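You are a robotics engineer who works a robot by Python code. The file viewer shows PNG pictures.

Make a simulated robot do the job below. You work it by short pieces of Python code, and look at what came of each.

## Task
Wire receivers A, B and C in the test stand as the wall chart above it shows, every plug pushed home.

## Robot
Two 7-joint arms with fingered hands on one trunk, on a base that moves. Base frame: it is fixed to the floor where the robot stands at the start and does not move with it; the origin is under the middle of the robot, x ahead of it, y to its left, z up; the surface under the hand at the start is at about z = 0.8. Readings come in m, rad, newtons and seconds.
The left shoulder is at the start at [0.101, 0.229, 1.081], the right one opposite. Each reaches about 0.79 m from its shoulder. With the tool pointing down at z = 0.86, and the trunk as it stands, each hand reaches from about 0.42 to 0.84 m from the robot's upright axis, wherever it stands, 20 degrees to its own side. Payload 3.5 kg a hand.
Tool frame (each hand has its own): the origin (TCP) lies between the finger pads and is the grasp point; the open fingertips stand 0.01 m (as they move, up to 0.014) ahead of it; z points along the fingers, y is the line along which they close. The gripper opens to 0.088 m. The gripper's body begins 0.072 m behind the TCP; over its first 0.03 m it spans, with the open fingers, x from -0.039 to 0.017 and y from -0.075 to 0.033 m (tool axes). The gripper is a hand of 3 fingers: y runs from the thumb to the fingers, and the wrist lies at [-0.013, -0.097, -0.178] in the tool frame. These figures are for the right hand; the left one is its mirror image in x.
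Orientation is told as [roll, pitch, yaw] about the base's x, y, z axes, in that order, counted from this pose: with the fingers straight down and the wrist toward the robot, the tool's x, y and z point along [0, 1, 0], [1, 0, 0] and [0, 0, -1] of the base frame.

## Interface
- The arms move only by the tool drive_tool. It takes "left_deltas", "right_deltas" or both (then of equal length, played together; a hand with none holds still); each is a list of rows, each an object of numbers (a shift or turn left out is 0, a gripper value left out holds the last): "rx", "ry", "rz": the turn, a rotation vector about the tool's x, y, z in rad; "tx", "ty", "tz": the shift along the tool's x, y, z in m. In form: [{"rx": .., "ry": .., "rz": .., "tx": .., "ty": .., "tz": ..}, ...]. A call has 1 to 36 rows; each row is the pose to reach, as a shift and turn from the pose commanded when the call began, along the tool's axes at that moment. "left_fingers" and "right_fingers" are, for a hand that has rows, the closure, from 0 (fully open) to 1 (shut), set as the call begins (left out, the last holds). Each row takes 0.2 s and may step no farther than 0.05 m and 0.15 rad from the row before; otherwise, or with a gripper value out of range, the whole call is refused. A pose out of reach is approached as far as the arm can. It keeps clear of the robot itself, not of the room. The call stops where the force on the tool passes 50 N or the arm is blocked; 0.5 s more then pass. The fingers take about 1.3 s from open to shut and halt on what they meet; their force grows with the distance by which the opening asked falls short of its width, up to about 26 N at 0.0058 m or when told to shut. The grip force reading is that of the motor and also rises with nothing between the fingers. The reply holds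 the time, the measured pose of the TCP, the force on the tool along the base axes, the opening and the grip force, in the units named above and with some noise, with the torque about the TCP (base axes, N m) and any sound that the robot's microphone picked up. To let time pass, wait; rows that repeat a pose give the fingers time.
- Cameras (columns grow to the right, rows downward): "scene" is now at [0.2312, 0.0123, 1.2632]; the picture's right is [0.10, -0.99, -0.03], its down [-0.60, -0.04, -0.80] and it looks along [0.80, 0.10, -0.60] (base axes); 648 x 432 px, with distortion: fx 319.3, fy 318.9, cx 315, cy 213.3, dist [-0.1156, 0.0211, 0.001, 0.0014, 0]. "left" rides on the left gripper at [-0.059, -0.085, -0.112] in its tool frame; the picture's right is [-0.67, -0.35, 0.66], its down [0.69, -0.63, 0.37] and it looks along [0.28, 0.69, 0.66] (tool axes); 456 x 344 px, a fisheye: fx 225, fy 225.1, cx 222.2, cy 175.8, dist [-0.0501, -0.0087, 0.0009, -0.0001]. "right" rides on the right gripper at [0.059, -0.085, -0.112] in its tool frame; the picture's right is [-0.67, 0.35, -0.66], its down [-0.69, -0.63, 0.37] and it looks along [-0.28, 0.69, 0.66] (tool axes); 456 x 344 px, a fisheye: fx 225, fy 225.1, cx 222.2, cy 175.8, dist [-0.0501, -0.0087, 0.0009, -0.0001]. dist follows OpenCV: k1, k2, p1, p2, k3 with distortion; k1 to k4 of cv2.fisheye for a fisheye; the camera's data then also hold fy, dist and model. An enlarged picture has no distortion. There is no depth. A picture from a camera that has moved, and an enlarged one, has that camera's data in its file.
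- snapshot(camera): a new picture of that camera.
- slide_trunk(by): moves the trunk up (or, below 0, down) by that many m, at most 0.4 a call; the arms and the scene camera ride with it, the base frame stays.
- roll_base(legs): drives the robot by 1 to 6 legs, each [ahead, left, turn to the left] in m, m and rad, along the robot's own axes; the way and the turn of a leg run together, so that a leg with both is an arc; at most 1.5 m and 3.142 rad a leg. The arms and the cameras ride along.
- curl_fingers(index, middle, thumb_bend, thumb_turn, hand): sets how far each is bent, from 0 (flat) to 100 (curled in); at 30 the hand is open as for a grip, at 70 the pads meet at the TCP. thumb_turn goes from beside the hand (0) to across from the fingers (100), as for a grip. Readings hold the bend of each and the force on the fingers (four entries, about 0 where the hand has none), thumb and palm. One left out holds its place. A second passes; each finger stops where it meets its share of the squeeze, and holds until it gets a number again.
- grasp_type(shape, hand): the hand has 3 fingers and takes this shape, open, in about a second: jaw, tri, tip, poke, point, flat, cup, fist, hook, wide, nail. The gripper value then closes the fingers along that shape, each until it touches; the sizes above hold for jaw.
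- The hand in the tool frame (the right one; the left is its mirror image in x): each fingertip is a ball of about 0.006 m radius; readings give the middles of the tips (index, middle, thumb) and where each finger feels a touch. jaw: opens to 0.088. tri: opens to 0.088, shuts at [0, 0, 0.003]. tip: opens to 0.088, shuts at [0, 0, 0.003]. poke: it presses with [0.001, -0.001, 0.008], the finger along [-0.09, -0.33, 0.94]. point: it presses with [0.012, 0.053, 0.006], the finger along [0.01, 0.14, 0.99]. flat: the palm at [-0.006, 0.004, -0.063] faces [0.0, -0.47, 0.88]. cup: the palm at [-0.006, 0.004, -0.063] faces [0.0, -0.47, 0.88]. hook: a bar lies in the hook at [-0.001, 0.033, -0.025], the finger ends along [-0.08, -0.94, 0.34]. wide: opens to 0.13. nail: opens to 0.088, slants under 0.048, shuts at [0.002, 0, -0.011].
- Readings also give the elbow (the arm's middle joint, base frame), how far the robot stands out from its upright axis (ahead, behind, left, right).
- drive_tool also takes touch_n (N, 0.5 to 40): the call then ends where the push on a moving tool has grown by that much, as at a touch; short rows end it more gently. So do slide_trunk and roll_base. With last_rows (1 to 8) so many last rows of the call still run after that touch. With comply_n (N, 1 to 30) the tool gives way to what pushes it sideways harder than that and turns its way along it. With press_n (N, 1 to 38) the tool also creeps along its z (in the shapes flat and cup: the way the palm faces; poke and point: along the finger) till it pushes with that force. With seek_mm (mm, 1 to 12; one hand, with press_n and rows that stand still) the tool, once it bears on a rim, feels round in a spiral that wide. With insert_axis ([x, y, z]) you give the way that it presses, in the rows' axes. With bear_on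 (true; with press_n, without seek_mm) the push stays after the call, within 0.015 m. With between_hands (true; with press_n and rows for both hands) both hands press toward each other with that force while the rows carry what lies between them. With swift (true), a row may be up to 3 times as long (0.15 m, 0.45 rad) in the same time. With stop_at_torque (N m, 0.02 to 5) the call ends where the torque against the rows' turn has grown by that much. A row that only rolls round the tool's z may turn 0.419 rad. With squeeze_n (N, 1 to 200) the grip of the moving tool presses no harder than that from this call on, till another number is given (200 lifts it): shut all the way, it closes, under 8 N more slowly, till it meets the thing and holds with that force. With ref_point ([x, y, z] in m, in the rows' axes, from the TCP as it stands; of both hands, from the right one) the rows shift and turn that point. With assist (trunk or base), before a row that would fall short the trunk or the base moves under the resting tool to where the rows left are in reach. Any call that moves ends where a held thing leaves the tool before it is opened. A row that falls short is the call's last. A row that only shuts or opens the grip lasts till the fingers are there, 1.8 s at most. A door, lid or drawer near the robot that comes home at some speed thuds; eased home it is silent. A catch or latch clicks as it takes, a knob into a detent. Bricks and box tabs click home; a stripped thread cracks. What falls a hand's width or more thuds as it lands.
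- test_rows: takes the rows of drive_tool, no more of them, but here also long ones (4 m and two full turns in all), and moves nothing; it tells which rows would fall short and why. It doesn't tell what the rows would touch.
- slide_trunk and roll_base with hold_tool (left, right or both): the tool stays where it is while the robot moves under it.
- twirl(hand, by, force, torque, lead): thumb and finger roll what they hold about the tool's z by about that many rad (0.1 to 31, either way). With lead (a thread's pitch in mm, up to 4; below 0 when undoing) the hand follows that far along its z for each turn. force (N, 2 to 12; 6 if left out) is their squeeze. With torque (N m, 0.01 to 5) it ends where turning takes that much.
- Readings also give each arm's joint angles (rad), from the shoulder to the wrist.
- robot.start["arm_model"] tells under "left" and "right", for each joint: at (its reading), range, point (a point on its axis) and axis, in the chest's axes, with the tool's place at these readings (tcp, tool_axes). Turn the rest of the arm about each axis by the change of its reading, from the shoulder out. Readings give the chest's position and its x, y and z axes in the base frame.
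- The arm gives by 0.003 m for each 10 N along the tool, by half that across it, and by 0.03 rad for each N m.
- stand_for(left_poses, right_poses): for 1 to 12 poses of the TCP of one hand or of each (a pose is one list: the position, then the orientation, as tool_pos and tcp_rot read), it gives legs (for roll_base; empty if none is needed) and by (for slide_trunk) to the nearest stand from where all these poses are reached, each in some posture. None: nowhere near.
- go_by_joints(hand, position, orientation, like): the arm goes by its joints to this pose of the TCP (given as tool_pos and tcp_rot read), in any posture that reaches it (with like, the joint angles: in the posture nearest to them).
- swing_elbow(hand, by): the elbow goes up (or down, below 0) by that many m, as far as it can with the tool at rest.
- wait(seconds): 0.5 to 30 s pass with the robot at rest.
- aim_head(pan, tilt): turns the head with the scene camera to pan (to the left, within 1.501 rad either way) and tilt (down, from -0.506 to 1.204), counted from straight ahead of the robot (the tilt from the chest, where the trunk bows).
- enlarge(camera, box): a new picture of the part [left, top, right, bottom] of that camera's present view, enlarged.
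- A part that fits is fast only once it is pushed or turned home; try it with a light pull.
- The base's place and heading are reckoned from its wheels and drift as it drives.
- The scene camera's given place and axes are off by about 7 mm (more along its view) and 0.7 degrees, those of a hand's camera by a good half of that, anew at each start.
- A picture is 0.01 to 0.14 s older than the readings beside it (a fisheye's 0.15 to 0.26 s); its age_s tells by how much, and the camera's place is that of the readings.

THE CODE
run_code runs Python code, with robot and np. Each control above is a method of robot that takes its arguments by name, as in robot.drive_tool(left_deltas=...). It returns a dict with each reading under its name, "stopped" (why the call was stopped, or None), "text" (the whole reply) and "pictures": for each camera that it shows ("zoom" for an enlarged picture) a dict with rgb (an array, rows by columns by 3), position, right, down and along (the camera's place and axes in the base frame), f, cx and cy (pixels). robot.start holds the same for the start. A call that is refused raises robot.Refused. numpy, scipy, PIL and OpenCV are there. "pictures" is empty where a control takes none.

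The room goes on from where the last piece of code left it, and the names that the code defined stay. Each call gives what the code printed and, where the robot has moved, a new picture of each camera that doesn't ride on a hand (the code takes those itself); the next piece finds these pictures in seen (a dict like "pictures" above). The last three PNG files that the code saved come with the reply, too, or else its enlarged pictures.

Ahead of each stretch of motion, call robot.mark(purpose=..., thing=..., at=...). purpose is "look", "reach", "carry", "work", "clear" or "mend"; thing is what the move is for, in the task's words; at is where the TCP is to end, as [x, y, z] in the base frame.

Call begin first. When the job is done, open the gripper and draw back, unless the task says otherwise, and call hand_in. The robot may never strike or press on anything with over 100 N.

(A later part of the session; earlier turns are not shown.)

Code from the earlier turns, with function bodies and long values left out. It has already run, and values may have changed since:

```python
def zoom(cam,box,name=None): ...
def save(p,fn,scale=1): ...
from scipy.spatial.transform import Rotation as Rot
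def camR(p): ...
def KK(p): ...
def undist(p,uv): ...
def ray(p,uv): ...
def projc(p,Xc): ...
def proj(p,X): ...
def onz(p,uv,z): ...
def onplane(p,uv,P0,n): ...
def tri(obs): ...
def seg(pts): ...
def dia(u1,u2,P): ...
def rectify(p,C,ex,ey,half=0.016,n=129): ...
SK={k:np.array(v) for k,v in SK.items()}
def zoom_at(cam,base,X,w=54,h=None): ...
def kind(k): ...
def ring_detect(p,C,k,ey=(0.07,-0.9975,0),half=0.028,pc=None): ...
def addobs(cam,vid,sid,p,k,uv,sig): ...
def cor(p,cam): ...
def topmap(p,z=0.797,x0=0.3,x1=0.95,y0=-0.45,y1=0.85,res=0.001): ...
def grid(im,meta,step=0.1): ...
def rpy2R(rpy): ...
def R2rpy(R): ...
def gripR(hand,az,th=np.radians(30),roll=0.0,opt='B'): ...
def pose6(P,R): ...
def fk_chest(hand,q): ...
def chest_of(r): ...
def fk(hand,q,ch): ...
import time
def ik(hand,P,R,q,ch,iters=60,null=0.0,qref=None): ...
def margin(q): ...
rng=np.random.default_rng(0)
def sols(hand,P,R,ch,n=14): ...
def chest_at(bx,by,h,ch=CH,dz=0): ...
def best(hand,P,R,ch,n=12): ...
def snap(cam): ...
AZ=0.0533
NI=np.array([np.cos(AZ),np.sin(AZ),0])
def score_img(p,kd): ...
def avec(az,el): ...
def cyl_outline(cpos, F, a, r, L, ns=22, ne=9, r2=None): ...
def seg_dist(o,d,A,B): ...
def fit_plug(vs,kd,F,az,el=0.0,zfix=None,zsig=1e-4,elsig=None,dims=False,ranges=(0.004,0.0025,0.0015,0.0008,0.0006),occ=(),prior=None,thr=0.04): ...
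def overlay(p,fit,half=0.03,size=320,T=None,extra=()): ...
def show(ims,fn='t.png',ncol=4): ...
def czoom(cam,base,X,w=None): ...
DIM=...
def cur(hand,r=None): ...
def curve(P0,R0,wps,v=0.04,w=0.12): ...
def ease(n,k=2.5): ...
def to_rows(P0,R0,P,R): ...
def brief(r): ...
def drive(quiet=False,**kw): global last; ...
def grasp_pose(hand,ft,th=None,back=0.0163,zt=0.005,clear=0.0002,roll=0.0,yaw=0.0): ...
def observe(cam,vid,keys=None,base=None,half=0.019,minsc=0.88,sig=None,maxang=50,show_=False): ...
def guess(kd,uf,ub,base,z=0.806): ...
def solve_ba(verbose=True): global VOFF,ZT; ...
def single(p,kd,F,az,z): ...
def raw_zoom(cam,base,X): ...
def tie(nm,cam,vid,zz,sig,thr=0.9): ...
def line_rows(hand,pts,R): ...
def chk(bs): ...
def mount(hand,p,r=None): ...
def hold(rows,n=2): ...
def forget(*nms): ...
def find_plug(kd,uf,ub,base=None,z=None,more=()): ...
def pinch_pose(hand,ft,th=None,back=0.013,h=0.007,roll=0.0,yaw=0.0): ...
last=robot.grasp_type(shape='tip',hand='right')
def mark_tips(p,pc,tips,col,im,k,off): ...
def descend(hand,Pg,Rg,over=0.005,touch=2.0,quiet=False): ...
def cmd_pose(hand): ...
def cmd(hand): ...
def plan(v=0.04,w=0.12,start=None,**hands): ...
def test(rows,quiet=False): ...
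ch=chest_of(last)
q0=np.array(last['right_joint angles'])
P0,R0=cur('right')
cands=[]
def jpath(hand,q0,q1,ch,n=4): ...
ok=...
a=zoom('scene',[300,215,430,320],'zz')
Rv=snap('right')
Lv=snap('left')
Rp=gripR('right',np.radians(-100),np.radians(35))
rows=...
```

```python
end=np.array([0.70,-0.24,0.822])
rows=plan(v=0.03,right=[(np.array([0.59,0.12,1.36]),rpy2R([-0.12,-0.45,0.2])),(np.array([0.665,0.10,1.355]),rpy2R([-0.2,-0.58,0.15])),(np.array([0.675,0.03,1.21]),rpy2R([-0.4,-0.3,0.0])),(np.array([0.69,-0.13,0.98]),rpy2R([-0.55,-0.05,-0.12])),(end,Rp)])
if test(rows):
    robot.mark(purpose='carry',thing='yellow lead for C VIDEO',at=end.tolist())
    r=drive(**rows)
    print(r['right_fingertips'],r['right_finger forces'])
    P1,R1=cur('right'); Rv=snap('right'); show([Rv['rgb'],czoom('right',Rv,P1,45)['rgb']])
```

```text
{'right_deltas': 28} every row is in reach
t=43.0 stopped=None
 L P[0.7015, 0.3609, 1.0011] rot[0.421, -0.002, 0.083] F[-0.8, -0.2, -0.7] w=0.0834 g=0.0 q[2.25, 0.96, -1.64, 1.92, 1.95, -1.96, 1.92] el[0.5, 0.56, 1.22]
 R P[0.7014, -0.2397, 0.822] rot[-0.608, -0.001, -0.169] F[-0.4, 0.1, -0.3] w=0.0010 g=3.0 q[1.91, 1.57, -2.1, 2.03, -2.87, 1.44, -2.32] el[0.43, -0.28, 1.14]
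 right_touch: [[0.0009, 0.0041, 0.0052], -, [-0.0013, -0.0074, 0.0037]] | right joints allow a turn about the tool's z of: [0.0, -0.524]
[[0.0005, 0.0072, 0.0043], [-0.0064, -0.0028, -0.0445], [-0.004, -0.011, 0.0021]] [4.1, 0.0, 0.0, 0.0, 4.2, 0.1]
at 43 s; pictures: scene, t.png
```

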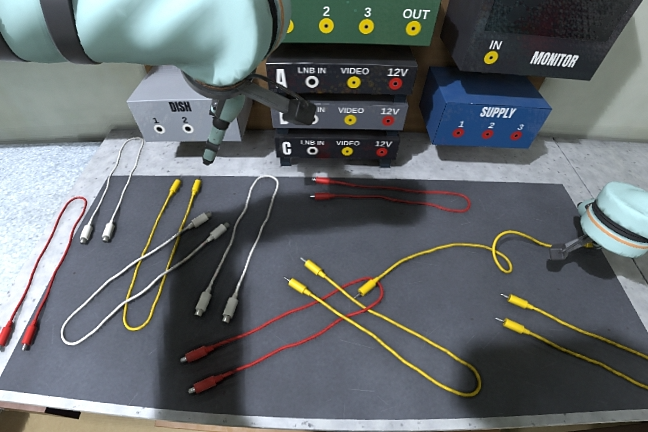

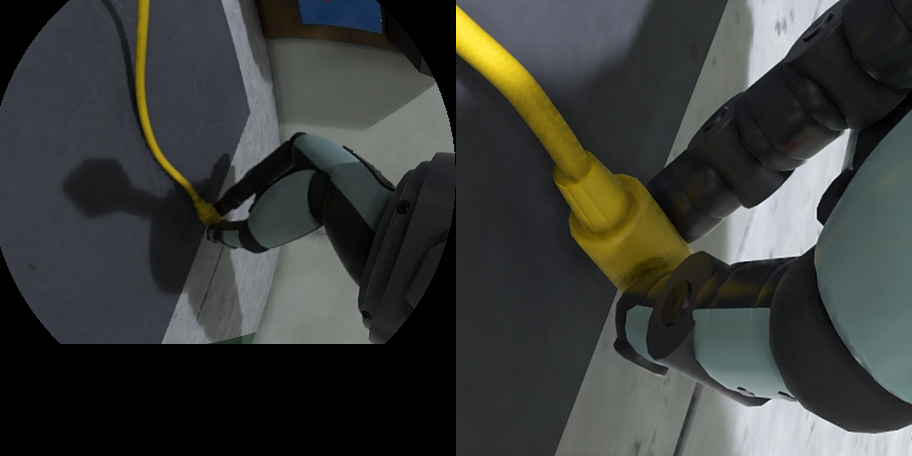

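```python
P0,R0=cur('right')
robot.mark(purpose='carry',thing='yellow lead for C VIDEO',at=(P0+[0,0,-0.01]).tolist())
r=drive(right_deltas=line_rows('right',[P0+[0,0,-z] for z in (0.004,0.007,0.009,0.010)],R0),touch_n=2,quiet=True)
robot.mark(purpose='clear',thing='yellow lead for C VIDEO',at=(P0+[0,0,0.15]).tolist())
last=robot.grasp_type(shape='jaw',hand='right')
P0,R0=cur('right')
rows=plan(v=0.04,right=[(P0+[-0.02,0.03,0.16],R0)])
if test(rows): r=drive(**rows)
sv=snap('scene'); a=zoom('scene',[310,245,420,320],'zz'); b=zoom('scene',[290,160,400,235],'zz2')
show([a['rgb'],b['rgb']])
```

```text
{'right_deltas': 6} every row is in reach
t=47.0 stopped=None
 L P[0.7013, 0.361, 1.0012] rot[0.421, -0.002, 0.083] F[0.4, 0.1, -0.3] w=0.0834 g=0.0 q[2.25, 0.96, -1.64, 1.92, 1.95, -1.96, 1.92] el[0.5, 0.56, 1.22]
 R P[0.6811, -0.2088, 0.9746] rot[-0.608, -0.001, -0.167] F[-0.5, -0.8, -0.5] w=0.0819 g=0.1 q[2.37, 1.73, -2.08, 2.17, -2.69, 1.79, -2.78] el[0.39, -0.29, 1.18]
 right joints allow a turn about the tool's z of: [6.109, -0.175]
at 47 s; pictures: scene, t.png
```

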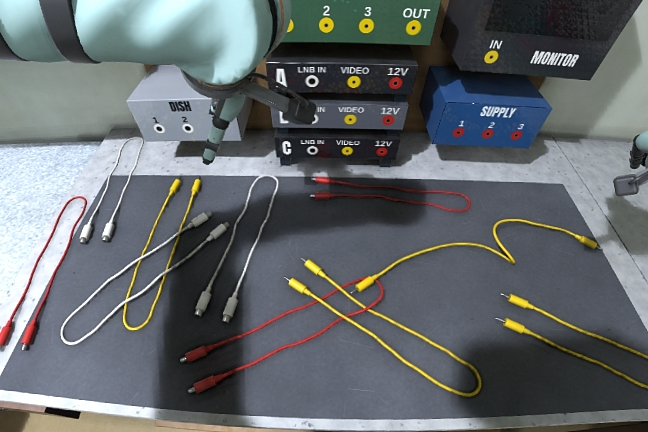

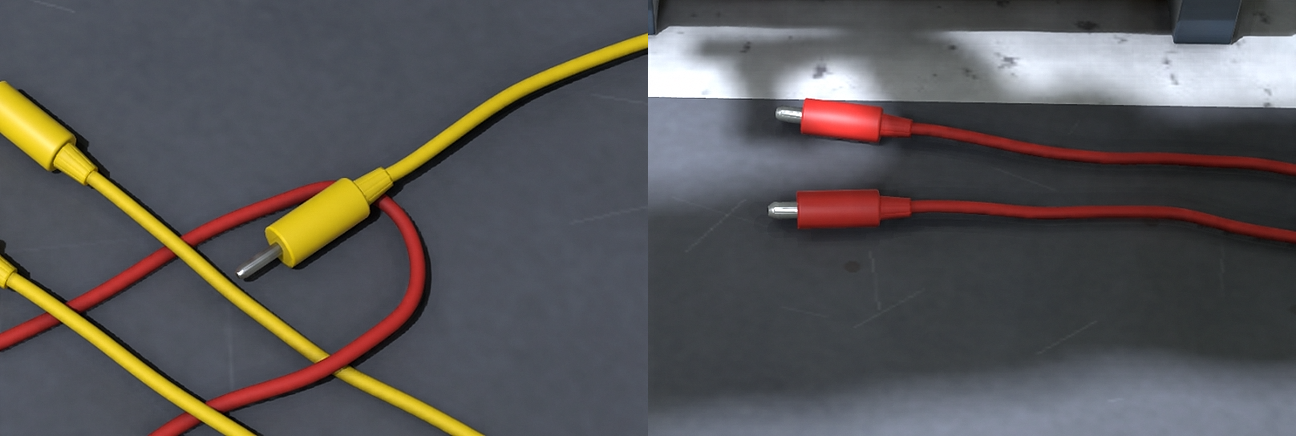

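```python
DIM['R'].update(r=0.006,L=0.0255,Lp=0.0095)
R3b=find_plug('R',(316,197),(331,197),sv)
TH=np.radians(20)
def jaw_pose(hand,ft,th=None,back=None,roll=2.0,yaw=0.0):
    s=1 if hand=='right' else -1; D=DIM[ft['kd']]
    R=gripR(hand,ft['az']+yaw,th or TH,np.radians(roll)*s)
    idx=np.array([0.005*s,0,0.0035]); a=avec(ft['az'],0)
    P=ft['F']-a*(back or D['L']-0.0028)-R@idx
    P[2]=0.7995+0.0075-(R@idx)[2]
    return P,R
Pg,Rg=jaw_pose('left',R3b); print(Pg)
robot.mark(purpose='reach',thing='red lead for C 12V, first plug',at=Pg.tolist())
last=robot.grasp_type(shape='jaw',hand='left')
rows=hold(plan(v=0.04,left=[(Pg+[-0.02,0.02,0.08],Rg),(Pg+[0,0,0.022],Rg)]),2)
if test(rows):
    r=drive(**rows,left_fingers=0.70)
    print(r['left_fingertips'])
    Lv=snap('left'); print(mount('left',Lv)[0])
    p=czoom('left',Lv,R3b['F']-0.012*R3b['a'],45)
    ft=fit_plug([p],'R',R3b['F'],R3b['az'],elsig=0.003,ranges=(0.005,0.004,0.003,0.002,0.001,0.0006)); print(ft['F'],np.degrees(ft['az']),ft['inl'])
    P0,R0=cur('left'); tips=[P0+R0@np.array(t) for t in last['left_fingertips']]
    show([R3b['im'],overlay(p,ft,half=0.04,size=480,extra=tips)])
```

```text
R F [0.7726 0.2426 0.806 ] az 96.4 [57] 1.0
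[0.7746 0.2235 0.812 ]
{'left_deltas': 10} every row is in reach
t=52.5 stopped=None
 L P[0.7752, 0.2239, 0.8332] rot[0.355, -0.035, 0.114] F[-0.6, 0.5, -0.8] w=0.0263 g=0.1 q[1.96, 0.37, -1.69, 1.32, 1.6, -1.74, 1.97] el[0.56, 0.41, 1.1]
 R P[0.6812, -0.2089, 0.9746] rot[-0.608, -0.001, -0.167] F[0.8, -0.1, 1.1] w=0.0819 g=0.1 q[2.37, 1.72, -2.08, 2.17, -2.7, 1.79, -2.78] el[0.38, -0.29, 1.18]
 left_mean force: [0.14, 0.01, -0.16] | right_mean force: [-0.25, 0.26, -0.33] | left joints allow a turn about the tool's z of: [1.92, -0.873]
[[-0.0052, 0.0191, 0.0029], [0.0091, 0.0191, 0.0045], [-0.0004, -0.0201, 0.0016]]
[-0.0591 -0.0851 -0.1143]
[0.7739 0.2431 0.804 ] 96.03586355342478 0.98
at 53 s; pictures: scene, t.png
```

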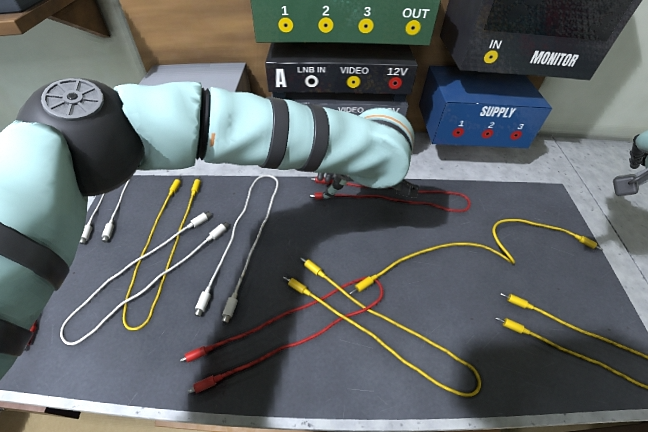

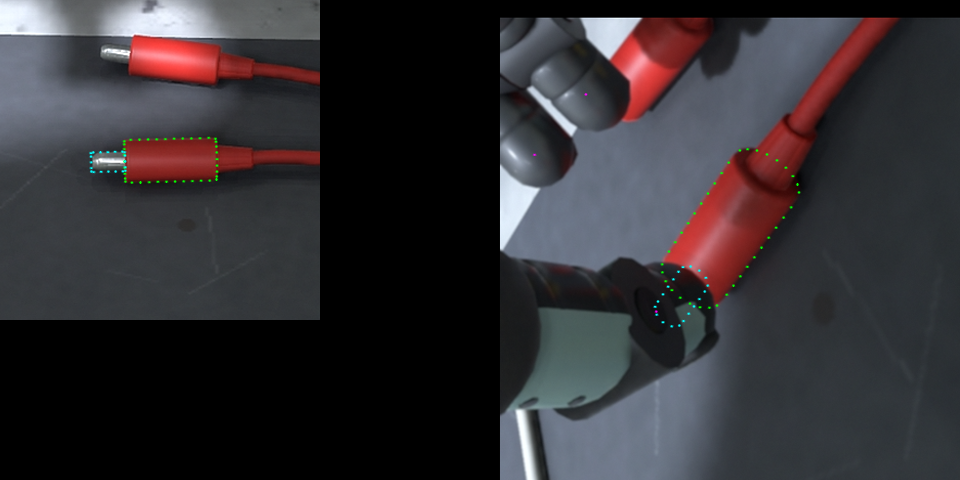

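```python
robot.mark(purpose='reach',thing='red lead for C 12V, first plug',at=Pg.tolist())
r=descend('left',Pg+[0.0005,0.0002,0],Rg,touch=2.5)
print(r['left_fingertips'],r['left_finger forces'])
P0,R0=cur('left')
r=drive(left_deltas=line_rows('left',[P0+[0,0,-0.0007]]*8,R0),left_fingers=1.0,squeeze_n=10)
print(r['left_fingertips'],r['left_finger forces'],r['left_bend'])
Lv=snap('left'); p=czoom('left',Lv,R3b['F']-0.012*R3b['a'],45); b=czoom('scene',snap('scene'),R3b['F'])
show([p['rgb'],b['rgb']])
```

```text
t=55.2 stopped=stopped in row 10 (left hand): the force on the tool changed by as much as was asked; the commanded pose now lies on the row's line, as far along as the tool got
 L P[0.7738, 0.224, 0.8123] rot[0.345, -0.034, 0.114] F[-0.1, -0.4, -0.1] w=0.0270 g=0.0 q[1.92, 0.35, -1.7, 1.31, 1.55, -1.71, 1.98] el[0.56, 0.41, 1.08]
 R P[0.6813, -0.2089, 0.9746] rot[-0.608, -0.001, -0.167] F[0.3, 0.5, 0.1] w=0.0819 g=0.0 q[2.37, 1.72, -2.08, 2.17, -2.7, 1.79, -2.78] el[0.38, -0.29, 1.18]
 left joints allow a turn about the tool's z of: [1.92, -0.873] | stopped in row 10 (left hand): the force on the tool changed by as much as was asked; the commanded pose now lies on the row's line, as far along as the tool got
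[[-0.0052, 0.0191, 0.0029], [0.0095, 0.0193, 0.0036], [-0.0004, -0.0201, 0.0016]] [0.0, 0.0, 0.1, 0.0, 0.1, 0.1]
t=57.9 stopped=None
 L P[0.7745, 0.2234, 0.8109] rot[0.345, -0.034, 0.111] F[2.2, 0.2, 2.8] w=0.0071 g=9.6 q[1.92, 0.35, -1.7, 1.31, 1.55, -1.71, 1.98] el[0.56, 0.41, 1.08]
 R P[0.6812, -0.2089, 0.9747] rot[-0.608, -0.001, -0.167] F[0.1, -0.1, -0.4] w=0.0819 g=0.2 q[2.37, 1.72, -2.08, 2.17, -2.7, 1.79, -2.78] el[0.38, -0.29, 1.18]
 left_mean force: [1.59, 0.56, 4.0] | left_touch: [[-0.0055, 0.0057, 0.0049], [0.009, 0.0052, 0.0061], [0.0003, -0.0053, 0.0023]] | right_mean force: [0.17, -0.01, -0.28] | left joints allow a turn about the tool's z of: [1.92, -0.873]
[[-0.0047, 0.0092, 0.0028], [0.0089, 0.0084, 0.0031], [-0.0001, -0.0086, 0.0016]] [7.7, 3.1, 0.0, 0.0, 9.0, 0.1] [67.0, 69.0, 66.0, 100.0]
at 58 s; pictures: scene, t.png
```

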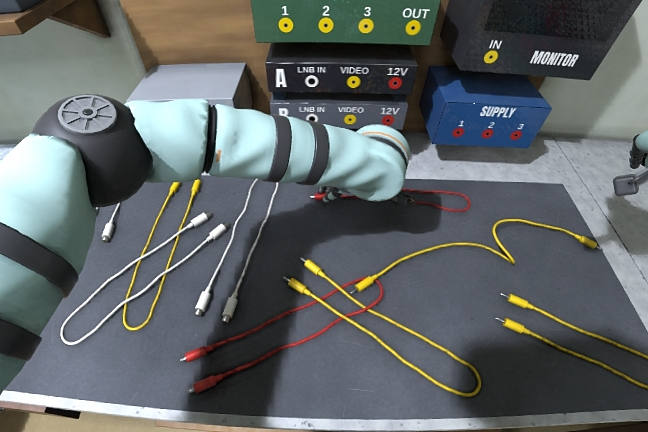

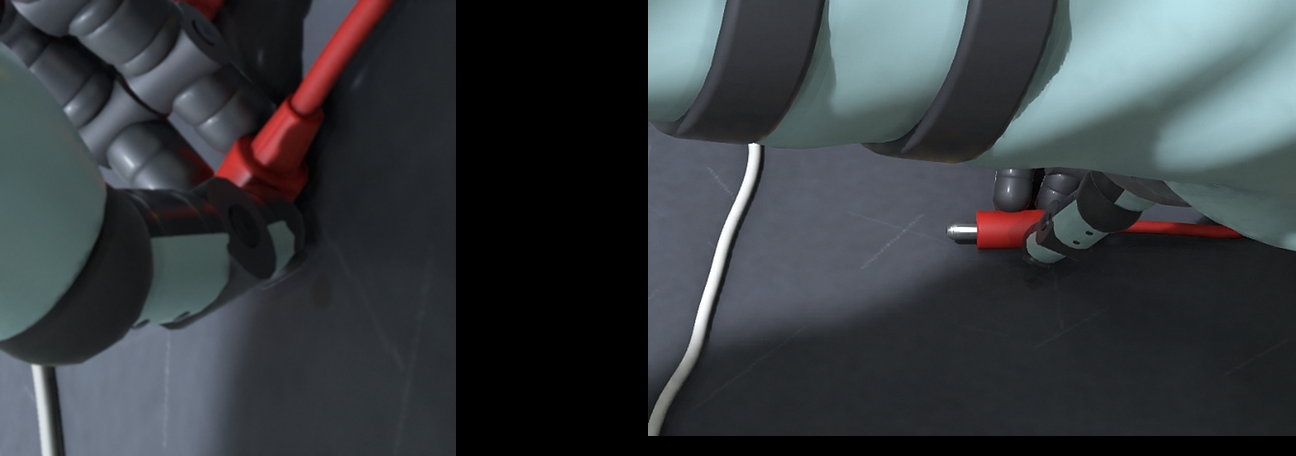

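```python
P0,R0=cur('left')
robot.mark(purpose='carry',thing='red lead for C 12V',at=(P0+[-0.02,0,0.06]).tolist())
r=drive(left_deltas=line_rows('left',[P0+d for d in ([0,0,0.004],[0,0,0.011],[-0.002,0,0.02],[-0.007,0,0.033],[-0.014,0,0.047],[-0.019,0,0.057],[-0.02,0,0.06],[-0.02,0,0.06])],R0))
print(r['left_fingertips'],r['left_finger forces'],r['left_bend'])
P1,R1=cur('left')
Lv=snap('left'); p=czoom('left',Lv,P1,45); b=czoom('scene',snap('scene'),P1)
show([p['rgb'],b['rgb']])
```

```text
t=59.9 stopped=None
 L P[0.7569, 0.2243, 0.8735] rot[0.345, -0.034, 0.111] F[0.1, -0.3, 0.4] w=0.0054 g=6.7 q[2.03, 0.44, -1.66, 1.45, 1.69, -1.82, 2.04] el[0.56, 0.43, 1.13]
 R P[0.6814, -0.2089, 0.9745] rot[-0.608, -0.001, -0.167] F[0.4, 0.1, 0.7] w=0.0819 g=0.0 q[2.37, 1.72, -2.08, 2.17, -2.7, 1.79, -2.78] el[0.38, -0.29, 1.18]
 left_touch: [[-0.0057, 0.0052, 0.0052], [0.0074, 0.0049, 0.0086], [-0.0007, -0.0059, 0.0039]] | left joints allow a turn about the tool's z of: [2.094, -0.873]
[[-0.0058, 0.0085, 0.0042], [0.0089, 0.0084, 0.0031], [-0.0001, -0.0086, 0.0016]] [3.7, 1.4, 0.0, 0.0, 5.3, 0.1] [67.0, 69.0, 67.0, 100.0]
at 60 s; pictures: scene, t.png
```

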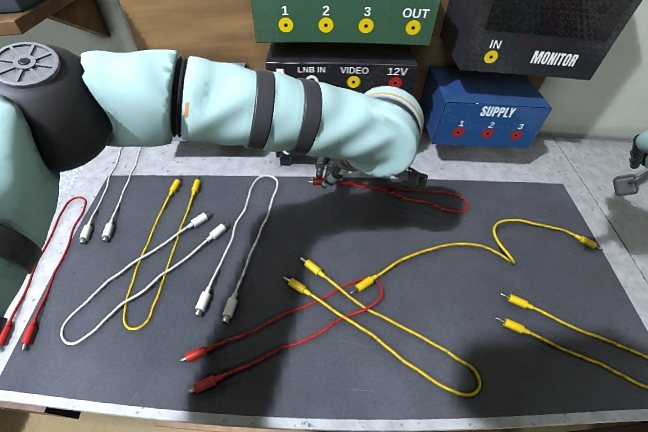

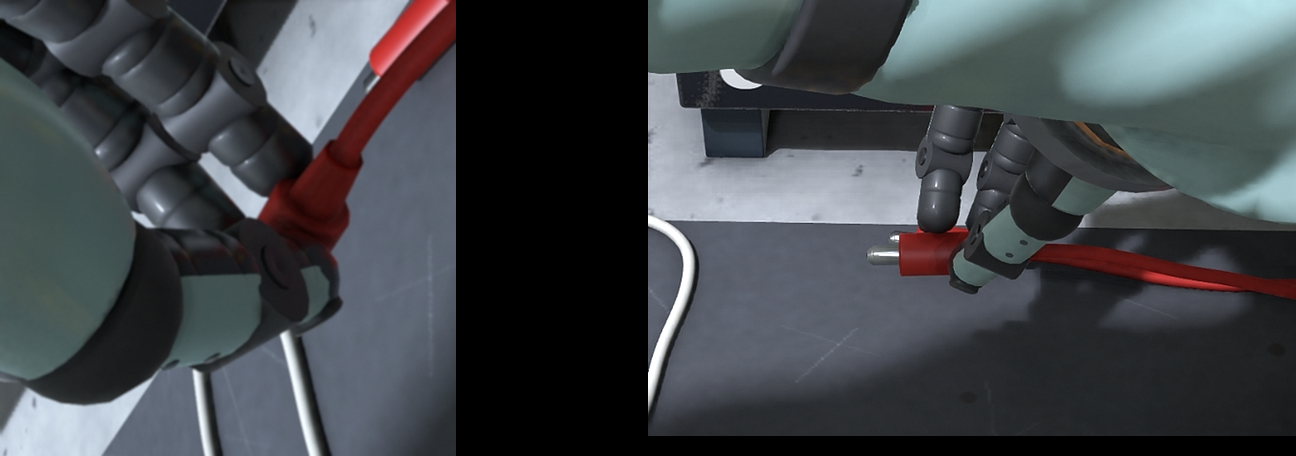

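```python
def hand_occ(hand,P,R):
    s=1 if hand=='right' else -1; tp=np.array(last[hand+'_fingertips'])
    T=lambda v:P+R@np.array(v)
    return [(T(tp[2]),T(tp[2]+[0.004*s,-0.016,-0.03]),0.0088),(T(tp[0]),T(tp[0]+[0,0.012,-0.025]),0.0066),(T(tp[1]),T(tp[1]+[0,0.012,-0.025]),0.0066)]
def azel(a): return np.arctan2(a[1],a[0]),np.arcsin(a[2])
def inhand(hand,kd,vs,Ft,at,ranges=(0.004,0.003,0.002,0.0012,0.0007),half=0.03,size=360,**kw):
    P,R=cur(hand); az,el=azel(R@at)
    ft=fit_plug(vs,kd,P+R@Ft,az,el,occ=hand_occ(hand,P,R),ranges=ranges,**kw)
    ft['Ft']=R.T@(ft['F']-P); ft['at']=R.T@ft['a']
    print('F',ft['F'],'az,el',np.round(np.degrees([ft['az'],ft['el']]),1),'| tool F',ft['Ft'],'a',ft['at'],'tilt %.1f yaw %.1f'%(np.degrees(np.arctan2(ft['at'][2],abs(ft['at'][0]))),np.degrees(np.arcsin(ft['at'][1]))),ft['n'],round(ft['inl'],2),'sd',np.round(ft['sd'][:3]*1e3,2),np.round(np.degrees(ft['sd'][3:5]),1))
    ft['ims']=[overlay(v,ft,half=half,size=size) for v in vs]
    return ft
Ft0=Rg.T@(R3b['F']-np.array([0.7745,0.2234,0.8109])); at0=Rg.T@R3b['a']; print(Ft0,at0)
H=inhand('left','R',[b,p],Ft0+[0,0,0.002],at0); show(H['ims'])
```

```text
[0.0164 0.0001 0.0112] [0.9398 0.     0.3417]
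F [0.7528 0.2439 0.8634] az,el [97.8  0.8] | tool F [ 0.0153 -0.0023  0.0162] a [ 0.9458 -0.0253  0.3238] tilt 18.9 yaw -1.4 [32, 10] 0.83 sd [0.65 0.22 0.7 ] [1.5 1.5]
at 60 s; pictures: t.png
```

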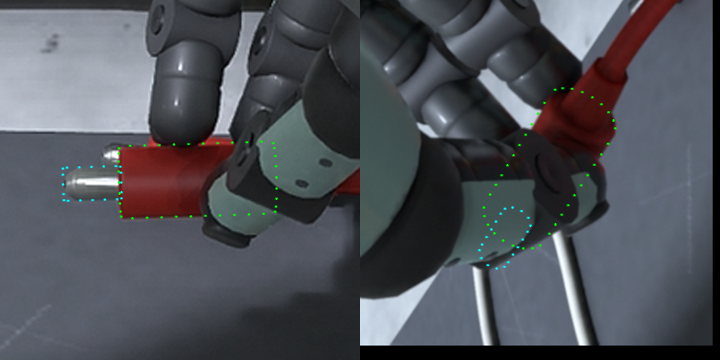

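```python
ch=chest_of(last); q0=np.array(last['right_joint angles'])
Robs=gripR('right',AZ,np.radians(25))
def sweep(hand,q0,q1,ch):
    for s in np.linspace(0,1,9):
        p,R,Jp,_=fk(hand,q0+(q1-q0)*s,ch); print(np.round(p,2),'cam',np.round(p+R@[0.059*(1 if hand=='right' else -1),-0.085,-0.112],2),'wr',np.round(Jp[5],2),'el',np.round(Jp[3],2))
for P in ([0.66,-0.14,1.02],):
    for like in ([1.3,0.9,-0.8,1.6,1.8,-1.2,-1.0],[1.5,1.1,-1.2,1.6,-1.2,1.0,1.3]):
        q1,e,_=ik('right',np.array(P),Robs,like,ch); print(np.round(q1,2),e); sweep('right',q0,q1,ch)
```

```text
[ 1.21  1.96 -0.81  1.84  2.86 -1.29 -1.18] 0.0001117630893780938
[ 0.68 -0.21  0.98] cam [ 0.61 -0.09  1.03] wr [ 0.6  -0.1   1.13] el [ 0.38 -0.29  1.18]
[ 0.65 -0.11  0.93] cam [ 0.6  -0.05  1.06] wr [ 0.6  -0.12  1.13] el [ 0.38 -0.3   1.17]
[ 0.64 -0.01  0.98] cam [ 0.62 -0.04  1.13] wr [ 0.61 -0.14  1.13] el [ 0.38 -0.3   1.16]
[0.68 0.03 1.08] cam [ 0.66 -0.08  1.18] wr [ 0.61 -0.15  1.14] el [ 0.37 -0.31  1.16]
[ 0.75 -0.03  1.16] cam [ 0.69 -0.16  1.2 ] wr [ 0.61 -0.17  1.14] el [ 0.36 -0.31  1.15]
[ 0.8  -0.13  1.16] cam [ 0.7  -0.24  1.16] wr [ 0.61 -0.19  1.15] el [ 0.35 -0.31  1.15]
[ 0.8 -0.2  1.1] cam [ 0.67 -0.27  1.11] wr [ 0.61 -0.21  1.16] el [ 0.34 -0.32  1.15]
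[ 0.75 -0.2   1.03] cam [ 0.62 -0.26  1.08] wr [ 0.61 -0.23  1.17] el [ 0.33 -0.32  1.15]
[ 0.66 -0.14  1.02] cam [ 0.56 -0.23  1.1 ] wr [ 0.6  -0.24  1.19] el [ 0.33 -0.31  1.16]
[ 1.47  1.96 -1.06  1.85 -1.02  1.29  1.25] 0.0002007881961784533
[ 0.68 -0.21  0.98] cam [ 0.61 -0.09  1.03] wr [ 0.6  -0.1   1.13] el [ 0.38 -0.29  1.18]
[ 0.67 -0.19  0.95] cam [ 0.64 -0.08  1.06] wr [ 0.6  -0.12  1.13] el [ 0.38 -0.3   1.17]
[ 0.68 -0.17  0.95] cam [ 0.68 -0.09  1.08] wr [ 0.61 -0.13  1.14] el [ 0.38 -0.3   1.17]
[ 0.68 -0.15  0.95] cam [ 0.7  -0.13  1.1 ] wr [ 0.61 -0.15  1.14] el [ 0.37 -0.31  1.16]
[ 0.69 -0.15  0.96] cam [ 0.7  -0.19  1.11] wr [ 0.61 -0.17  1.15] el [ 0.36 -0.31  1.16]
[ 0.69 -0.15  0.97] cam [ 0.68 -0.23  1.1 ] wr [ 0.61 -0.19  1.16] el [ 0.35 -0.31  1.15]
[ 0.68 -0.16  0.98] cam [ 0.64 -0.26  1.09] wr [ 0.61 -0.21  1.16] el [ 0.34 -0.31  1.15]
[ 0.67 -0.15  1.  ] cam [ 0.6  -0.25  1.08] wr [ 0.61 -0.22  1.17] el [ 0.33 -0.32  1.15]
[ 0.66 -0.14  1.02] cam [ 0.56 -0.23  1.1 ] wr [ 0.6  -0.24  1.19] el [ 0.33 -0.32  1.16]
at 60 s; pictures: none, as the robot has not moved
```

```python
def ins_pose(hand,Ft,at,k,gap,pitch=0.0,roll=0.0,Ftarget=None):
    # hand pose that puts the plug's shoulder 'gap' before socket k, along the socket's axis
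    s=1 if hand=='right' else -1
    ey=np.array([0,1.,0]); ey=ey-at*(ey@at); ey/=np.linalg.norm(ey)
    n=avec(AZ,pitch); l=np.array([-NI[1],NI[0],0])*s
    R=Rot.from_rotvec(n*roll).as_matrix()@np.c_[n,l,np.cross(n,l)]@np.c_[at,ey,np.cross(at,ey)].T
    F=SK[k]-NI*gap if Ftarget is None else Ftarget
    return F-R@Ft,R
Pw=np.array([0.70,-0.13,0.97]); q1,e,_=ik('right',Pw,Robs,[1.5,1.1,-1.2,1.6,-1.2,1.0,1.3],ch); print(q1,e)
robot.mark(purpose='reach',thing='red lead for Supply 1, second plug',at=Pw.tolist())
last=robot.go_by_joints(hand='right',position=Pw.tolist(),orientation=R2rpy(Robs).tolist(),like=q1.tolist()); brief(last)
print(last['left_fingertips'],last['left_finger forces'])
Ft=np.array([0.0153,-0.001,0.015]); at=np.array([np.cos(0.37),0,np.sin(0.37)])
Pi,Ri=ins_pose('left',Ft,at,'CR',0.03); print(Pi)
Po=np.array([0.80,-0.09,0.875])
P0,R0=cur('left')
rows=hold(plan(v=0.03,w=0.11,left=[(np.array([0.745,0.18,0.895]),gripR('left',np.radians(50),np.radians(21))),(Pi+[-0.025,0.006,0.008],Ri),(Pi,Ri)],right=[(Po,Robs)]),2)
test(rows)
```

```text
[ 1.4077  1.811  -1.0959  1.7758 -1.0605  1.1768  1.2611] 1.990771796259892e-05
t=63.8 stopped=None
 L P[0.7568, 0.2237, 0.8715] rot[0.345, -0.031, 0.113] F[-0.4, 0.7, -0.1] w=0.0055 g=6.9 q[2.03, 0.44, -1.66, 1.45, 1.69, -1.82, 2.04] el[0.56, 0.42, 1.12]
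 R P[0.7014, -0.1303, 0.9701] rot[-0.437, -0.004, 1.621] F[0.4, 0.6, -0.2] w=0.0819 g=0.1 q[1.45, 1.83, -1.14, 1.79, -1.04, 1.17, 1.26] el[0.36, -0.31, 1.14]
 left_touch: [[-0.0056, 0.0047, 0.0048], [0.0073, 0.0049, 0.0082], [-0.0008, -0.0036, 0.004]]
[[-0.0058, 0.0085, 0.0042], [0.0089, 0.0084, 0.0031], [-0.0001, -0.0086, 0.0016]] [4.0, 1.4, 0.1, 0.0, 5.4, 0.0]
[0.8053 0.1199 0.8581]
{'left_deltas': 20, 'right_deltas': 20} every row is in reach
at 64 s; pictures: scene
```

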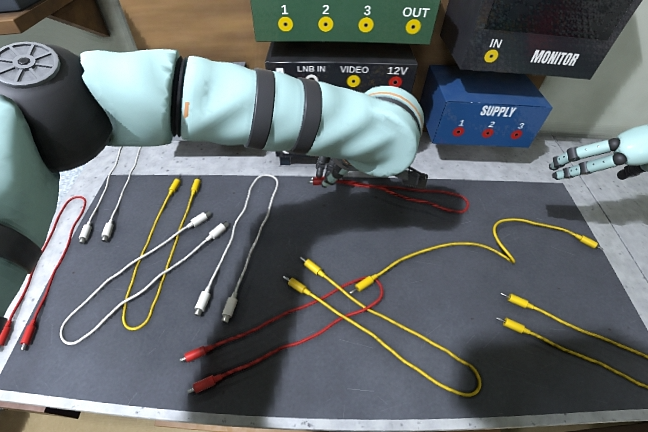

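```python
robot.mark(purpose='carry',thing='red lead for C 12V',at=Pi.tolist())
r=drive(**rows,right_fingers=0.70)
print(r['left_fingertips'],r['left_finger forces'])
P1,R1=cur('left'); Fw=P1+R1@Ft
Lv=snap('left'); Rv=snap('right'); sv=snap('scene')
vl=czoom('left',Lv,Fw,50); vr=czoom('right',Rv,Fw+NI*0.01,40); vsn=czoom('scene',sv,Fw)
print(mount('left',Lv)[0],mount('right',Rv)[0])
show([vl['rgb'],vr['rgb'],vsn['rgb'],Rv['rgb']],ncol=2)
```

```text
t=67.7 stopped=stopped in row 16 (left hand): the held thing left the tool; the commanded pose is now the measured one
 L P[0.7596, 0.1443, 0.8799] rot[0.366, 0.006, -1.349] F[0.2, -0.5, 0.1] w=0.0000 g=6.6 q[1.78, 0.58, -1.34, 1.49, 1.56, -0.96, 0.13] el[0.56, 0.49, 1.07]
 R P[0.78, -0.097, 0.8915] rot[-0.439, -0.004, 1.623] F[0.4, -0.1, 0.2] w=0.0259 g=0.0 q[1.34, 1.48, -1.1, 1.52, -1.19, 1.1, 1.27] el[0.45, -0.29, 1.08]
 left joints allow a turn about the tool's z of: [1.222, -2.094] | right joints allow a turn about the tool's z of: [0.698, -3.84] | heard: thud | stopped in row 16 (left hand): the held thing left the tool; the commanded pose is now the measured one
[[-0.0053, 0.0044, 0.0039], [0.0083, 0.002, 0.0029], [0.0007, -0.005, 0.0024]] [0.0, 0.1, 0.0, 0.0, 0.0, 0.0]
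[-0.0593 -0.0847 -0.1137] [ 0.0571 -0.0849 -0.1124]
at 68 s; pictures: scene, t.png
```

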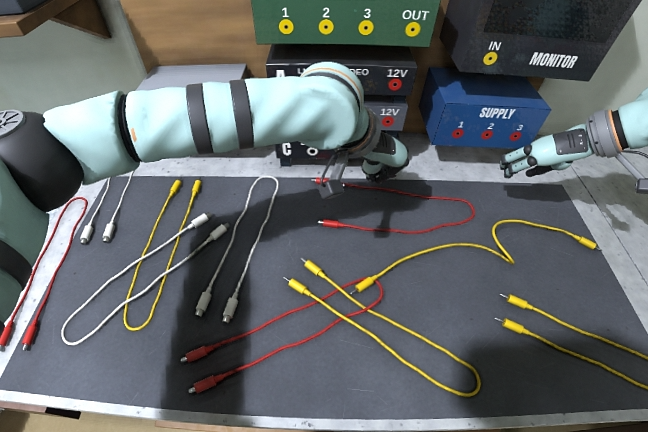

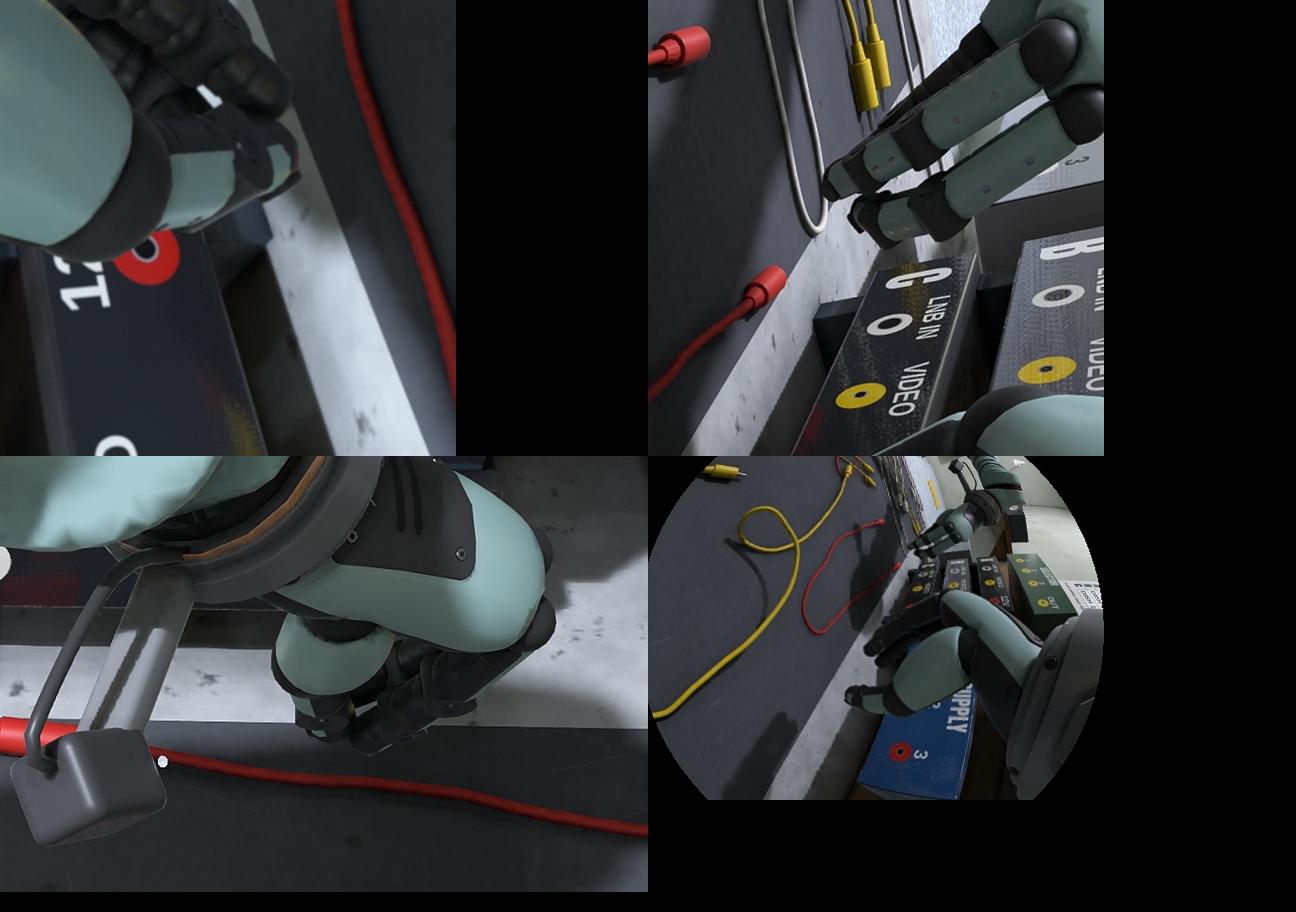

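```python
R3b=find_plug('R',(325,222),(339,225),sv)
TH=np.radians(45)
def pinch_pose(hand,ft,th=None,back=0.015,h=0.008,roll=0.0,yaw=0.0):
    R=gripR(hand,ft['az']+yaw,th or TH,roll); a=avec(ft['az'],0)
    C=ft['F']-a*back; C[2]=0.7995+h
    return C-R@np.array([0,0,0.0032]),R
Pg,Rg=pinch_pose('left',R3b); print(Pg)
rows=hold(plan(v=0.04,left=[(Pg+[0.012,-0.03,0.06],gripR('left',R3b['az']-0.3,np.radians(40))),(Pg+[0,0,0.02],Rg)]),2)
if test(rows):
    robot.mark(purpose='mend',thing='red lead for C 12V, first plug',at=Pg.tolist())
    last=robot.grasp_type(shape='tip',hand='left')
    r=drive(**rows,left_fingers=0.72)
    print(r['left_fingertips'])
    Lv=snap('left'); print(mount('left',Lv)[0])
    p=czoom('left',Lv,R3b['F']-0.012*R3b['a'],45)
    ft=fit_plug([p],'R',R3b['F'],R3b['az'],elsig=0.003,ranges=(0.005,0.004,0.003,0.002,0.001,0.0006)); print(ft['F'],np.degrees(ft['az']),ft['inl'])
    P0,R0=cur('left'); tips=[P0+R0@np.array(t) for t in last['left_fingertips']]
    show([R3b['im'],overlay(p,ft,half=0.04,size=480,extra=tips)])
```

```text
R F [0.7145 0.2238 0.806 ] az 85.0 [57] 1.0
[0.713  0.2066 0.8098]
{'left_deltas': 15} every row is in reach
t=71.7 stopped=None
 L P[0.7127, 0.2079, 0.8314] rot[0.786, 0.004, -0.089] F[0.4, 0.8, 0.5] w=0.0228 g=0.0 q[1.97, 0.19, -1.74, 1.39, 1.75, -2.16, 2.0] el[0.55, 0.36, 1.09]
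 R P[0.7838, -0.0963, 0.8908] rot[-0.436, -0.003, 1.623] F[-0.2, 0.0, 0.8] w=0.0259 g=0.1 q[1.35, 1.48, -1.1, 1.52, -1.19, 1.1, 1.27] el[0.45, -0.29, 1.08]
 left_mean force: [0.3, 0.03, 0.29] | right_mean force: [0.18, 0.32, 0.51] | left joints allow a turn about the tool's z of: [1.92, -0.349]
[[-0.0008, 0.0176, 0.0038], [0.0075, -0.0029, -0.0391], [0.0005, -0.0177, 0.0033]]
[-0.0594 -0.0848 -0.1124]
[0.717  0.2278 0.8034] 84.92721228673756 1.0
at 72 s; pictures: scene, t.png
```

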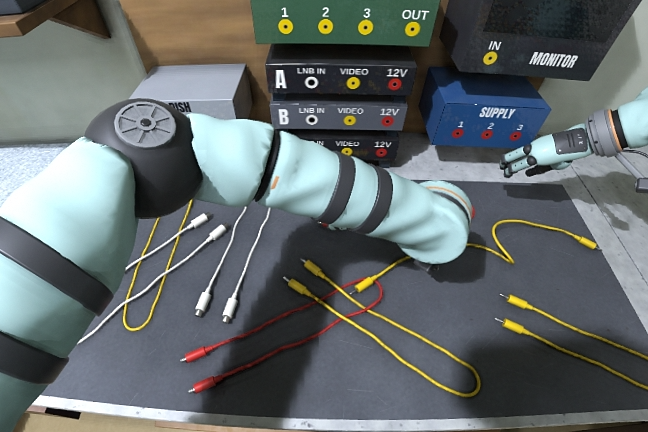

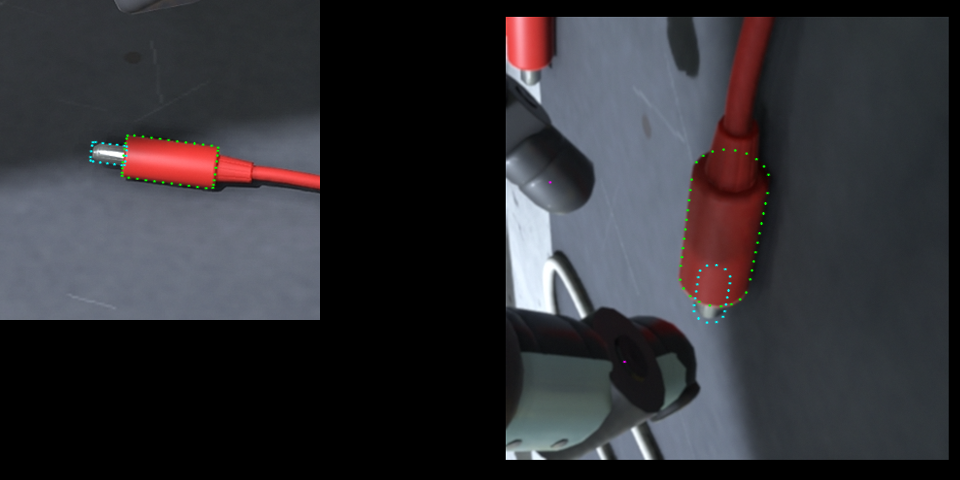

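```python
def go_fine(hand,P,R,n=None,hold_=1,step=0.006,**kw):
    P0,R0=cur(hand); n=n or max(2,int(np.ceil(max(np.linalg.norm(P-P0)/step,Rot.from_matrix(R@R0.T).magnitude()/0.06)))+1)
    f=ease(n,1.5)[0]; dv=Rot.from_matrix(R@R0.T).as_rotvec()
    rows=to_rows(P0,R0,[P0+(P-P0)*x for x in f],[Rot.from_rotvec(dv*x).as_matrix()@R0 for x in f])
    return drive(**{hand+'_deltas':rows+[rows[-1]]*hold_},**kw)
robot.mark(purpose='mend',thing='red lead for C 12V, first plug',at=Pg.tolist())
r=go_fine('left',Pg+[0.0005,0.0005,0],Rg,touch_n=3)
print(r['left_fingertips'],r['left_finger forces'])
```

```text
t=73.1 stopped=None
 L P[0.7137, 0.2073, 0.8098] rot[0.79, -0.004, -0.09] F[0.1, -1.4, 1.4] w=0.0228 g=0.1 q[1.93, 0.16, -1.76, 1.35, 1.7, -2.14, 2.0] el[0.55, 0.35, 1.07]
 R P[0.7837, -0.0964, 0.8908] rot[-0.436, -0.003, 1.623] F[0.1, -0.8, -0.1] w=0.0259 g=0.0 q[1.35, 1.48, -1.1, 1.52, -1.19, 1.1, 1.27] el[0.45, -0.29, 1.08]
 left_touch: [[-0.003, 0.0193, 0.011], -, [-0.0027, -0.0223, 0.0098]] | left joints allow a turn about the tool's z of: [1.92, -0.524]
[[-0.0002, 0.018, 0.0045], [0.0075, -0.0029, -0.0391], [0.0005, -0.0177, 0.0033]] [0.5, 0.0, 0.1, 0.1, 1.0, 0.0]
at 73 s; pictures: scene
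```

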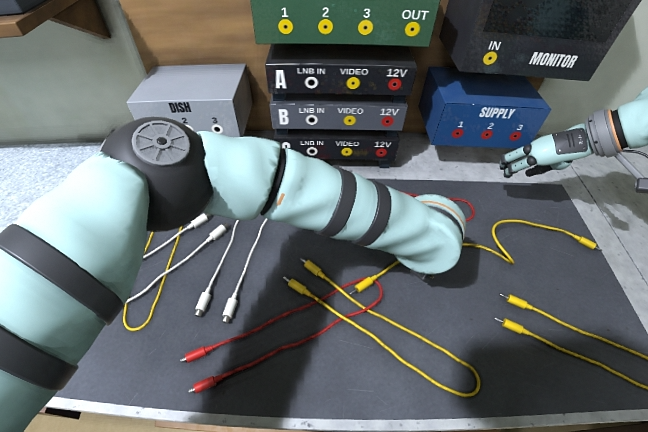

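```python
r=drive(left_deltas=[dict(tx=0.0)],left_fingers=1.0,squeeze_n=4.5)
print(r['left_fingertips'],r['left_finger forces'])
Lv=snap('left'); p1=czoom('left',Lv,cur('left')[0],45)
P0,R0=cur('left')
if r['left_finger forces'][0]>2:
    robot.mark(purpose='carry',thing='red lead for C 12V',at=(P0+[0,0,0.05]).tolist())
    r=drive(left_deltas=line_rows('left',[P0+d for d in ([0,0,0.004],[0,0,0.011],[0.001,-0.002,0.021],[0.004,-0.006,0.034],[0.008,-0.011,0.045],[0.01,-0.014,0.05],[0.01,-0.014,0.05])],R0))
    print(r['left_fingertips'],r['left_finger forces'])
Lv=snap('left'); p=czoom('left',Lv,cur('left')[0],45); Rv=snap('right'); vr=czoom('right',Rv,cur('left')[0],40)
show([p1['rgb'],p['rgb'],vr['rgb']])
```

```text
t=73.8 stopped=None
 L P[0.714, 0.2071, 0.8099] rot[0.79, -0.006, -0.09] F[0.7, -0.6, 3.7] w=0.0037 g=0.2 q[1.93, 0.16, -1.76, 1.35, 1.7, -2.14, 2.0] el[0.55, 0.36, 1.07]
 R P[0.7837, -0.0963, 0.8908] rot[-0.436, -0.003, 1.623] F[-0.8, 0.8, 0.6] w=0.0259 g=0.1 q[1.35, 1.48, -1.1, 1.52, -1.19, 1.1, 1.27] el[0.45, -0.29, 1.08]
 left_mean force: [-0.02, -0.07, 2.05] | left_touch: [[-0.0016, 0.0125, 0.0103], -, [-0.0006, -0.0087, 0.0069]] | right_mean force: [-0.04, -0.13, 0.1] | left joints allow a turn about the tool's z of: [1.92, -0.524]
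[[0.0005, 0.0126, 0.0047], [0.0075, -0.0029, -0.0391], [0.0003, -0.011, 0.0032]] [3.5, 0.0, 0.0, 0.1, 1.2, 0.0]
t=75.6 stopped=None
 L P[0.7229, 0.1916, 0.8567] rot[0.788, -0.005, -0.088] F[-0.7, 0.3, -0.6] w=0.0050 g=2.9 q[2.01, 0.16, -1.7, 1.3, 1.77, -2.17, 1.93] el[0.55, 0.35, 1.1]
 R P[0.7838, -0.0962, 0.8907] rot[-0.436, -0.003, 1.623] F[0.2, 0.3, -0.3] w=0.0259 g=0.1 q[1.35, 1.48, -1.1, 1.52, -1.19, 1.1, 1.27] el[0.45, -0.29, 1.08]
 left_touch: [[0.0003, 0.0063, 0.0036], -, [-0.0002, -0.006, 0.0032]] | left joints allow a turn about the tool's z of: [1.92, -0.349]
[[-0.0011, 0.0102, 0.0044], [0.0065, -0.0022, -0.0439], [0.0003, -0.011, 0.0032]] [4.2, 0.1, 0.1, 0.0, 4.2, 0.0]
at 76 s; pictures: scene, t.png
```

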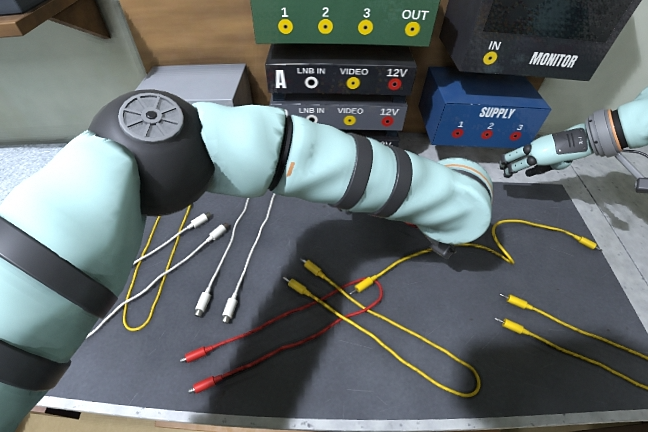

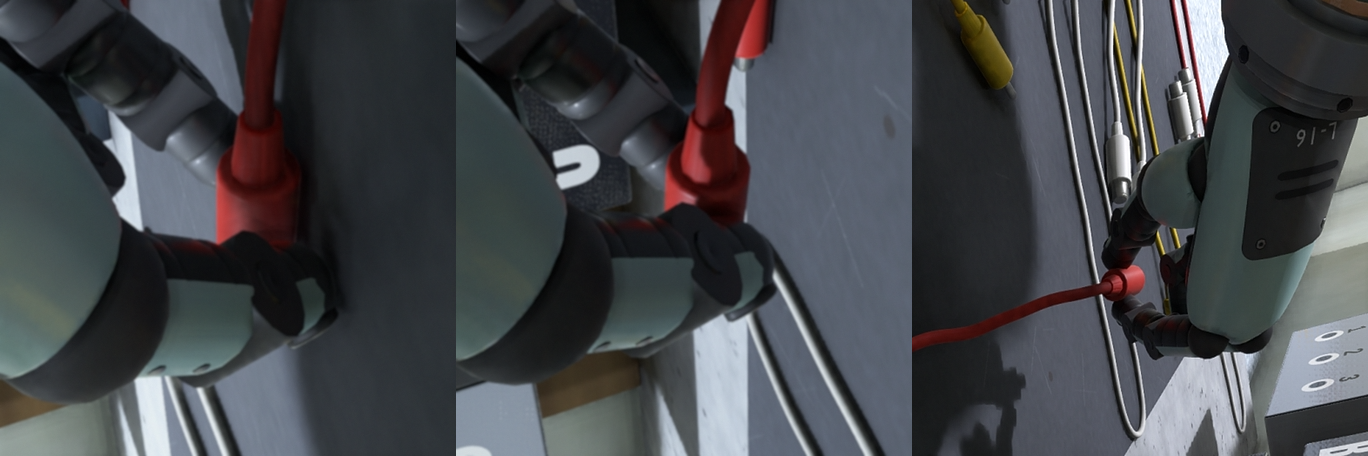

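```python
def nominal(hand,back=0.015,th=None):
    th=th or TH; at=np.array([(-1 if hand=='right' else 1)*np.cos(th),0,np.sin(th)]); return np.array([0,0,0.0034])+back*at,at
def watch_pose(hand,k,side=0.15,up=0.12,out=0.035,az=7,th=50):
    s=1 if hand=='right' else -1; l=np.array([-NI[1],NI[0],0])
    return SK[k]-NI*out-l*s*side+[0,0,up],gripR(hand,AZ+s*np.radians(az),np.radians(th))
Ft,at=nominal('left')
Pi,Ri=ins_pose('left',Ft,at,'CR',0.028); Po,Ro=watch_pose('right','CR'); print(Pi,Po)
rows=hold(plan(v=0.03,w=0.11,left=[(np.array([0.755,0.15,0.875]),gripR('left',np.radians(35),np.radians(45))),(Pi+[-0.018,0.002,0.004],Ri),(Pi,Ri)],right=[(Po,Ro)]),2)
if test(rows):
    robot.mark(purpose='carry',thing='red lead for C 12V',at=Pi.tolist())
    r=drive(**rows)
    print(r['left_fingertips'],r['left_finger forces'])
    P1,R1=cur('left'); Fw=P1+R1@Ft
    Lv=snap('left'); Rv=snap('right'); sv=snap('scene')
    vl=czoom('left',Lv,Fw,50); vr=czoom('right',Rv,Fw+NI*0.008,38); vsn=czoom('scene',sv,Fw)
    print(mount('left',Lv)[0],mount('right',Rv)[0])
    show([vl['rgb'],vr['rgb'],Lv['rgb'],Rv['rgb']],ncol=2)
```

```text
[0.8095 0.1211 0.852 ] [ 0.8279 -0.0281  0.9696]
{'left_deltas': 18, 'right_deltas': 18} every row is in reach
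t=79.4 stopped=None
 L P[0.8102, 0.1196, 0.8518] rot[0.786, 0.002, -1.521] F[-0.5, -0.9, 0.1] w=0.0023 g=3.4 q[1.89, 0.49, -1.69, 1.4, 0.93, -0.52, 0.26] el[0.56, 0.45, 1.09]
 R P[0.8265, -0.0282, 0.9687] rot[-0.873, 0.003, 1.745] F[-0.9, 1.0, -0.7] w=0.0259 g=0.1 q[1.36, 1.42, -0.96, 1.63, -1.2, 0.79, 1.22] el[0.46, -0.27, 1.08]
 left_mean force: [0.35, -0.33, -0.42] | left_touch: [[-0.0008, 0.0072, 0.0049], -, [-0.0009, -0.0048, 0.004]] | right_mean force: [-0.23, 0.09, -0.05] | left joints allow a turn about the tool's z of: [0.175, -2.094] | right joints allow a turn about the tool's z of: [0.698, -3.491]
[[-0.0011, 0.0102, 0.0044], [0.0065, -0.0022, -0.0439], [-0.0014, -0.0097, 0.0026]] [3.8, 0.0, 0.1, 0.1, 3.9, 0.1]
[-0.0573 -0.085  -0.1118] [ 0.0581 -0.0857 -0.1117]
at 79 s; pictures: scene, t.png
```

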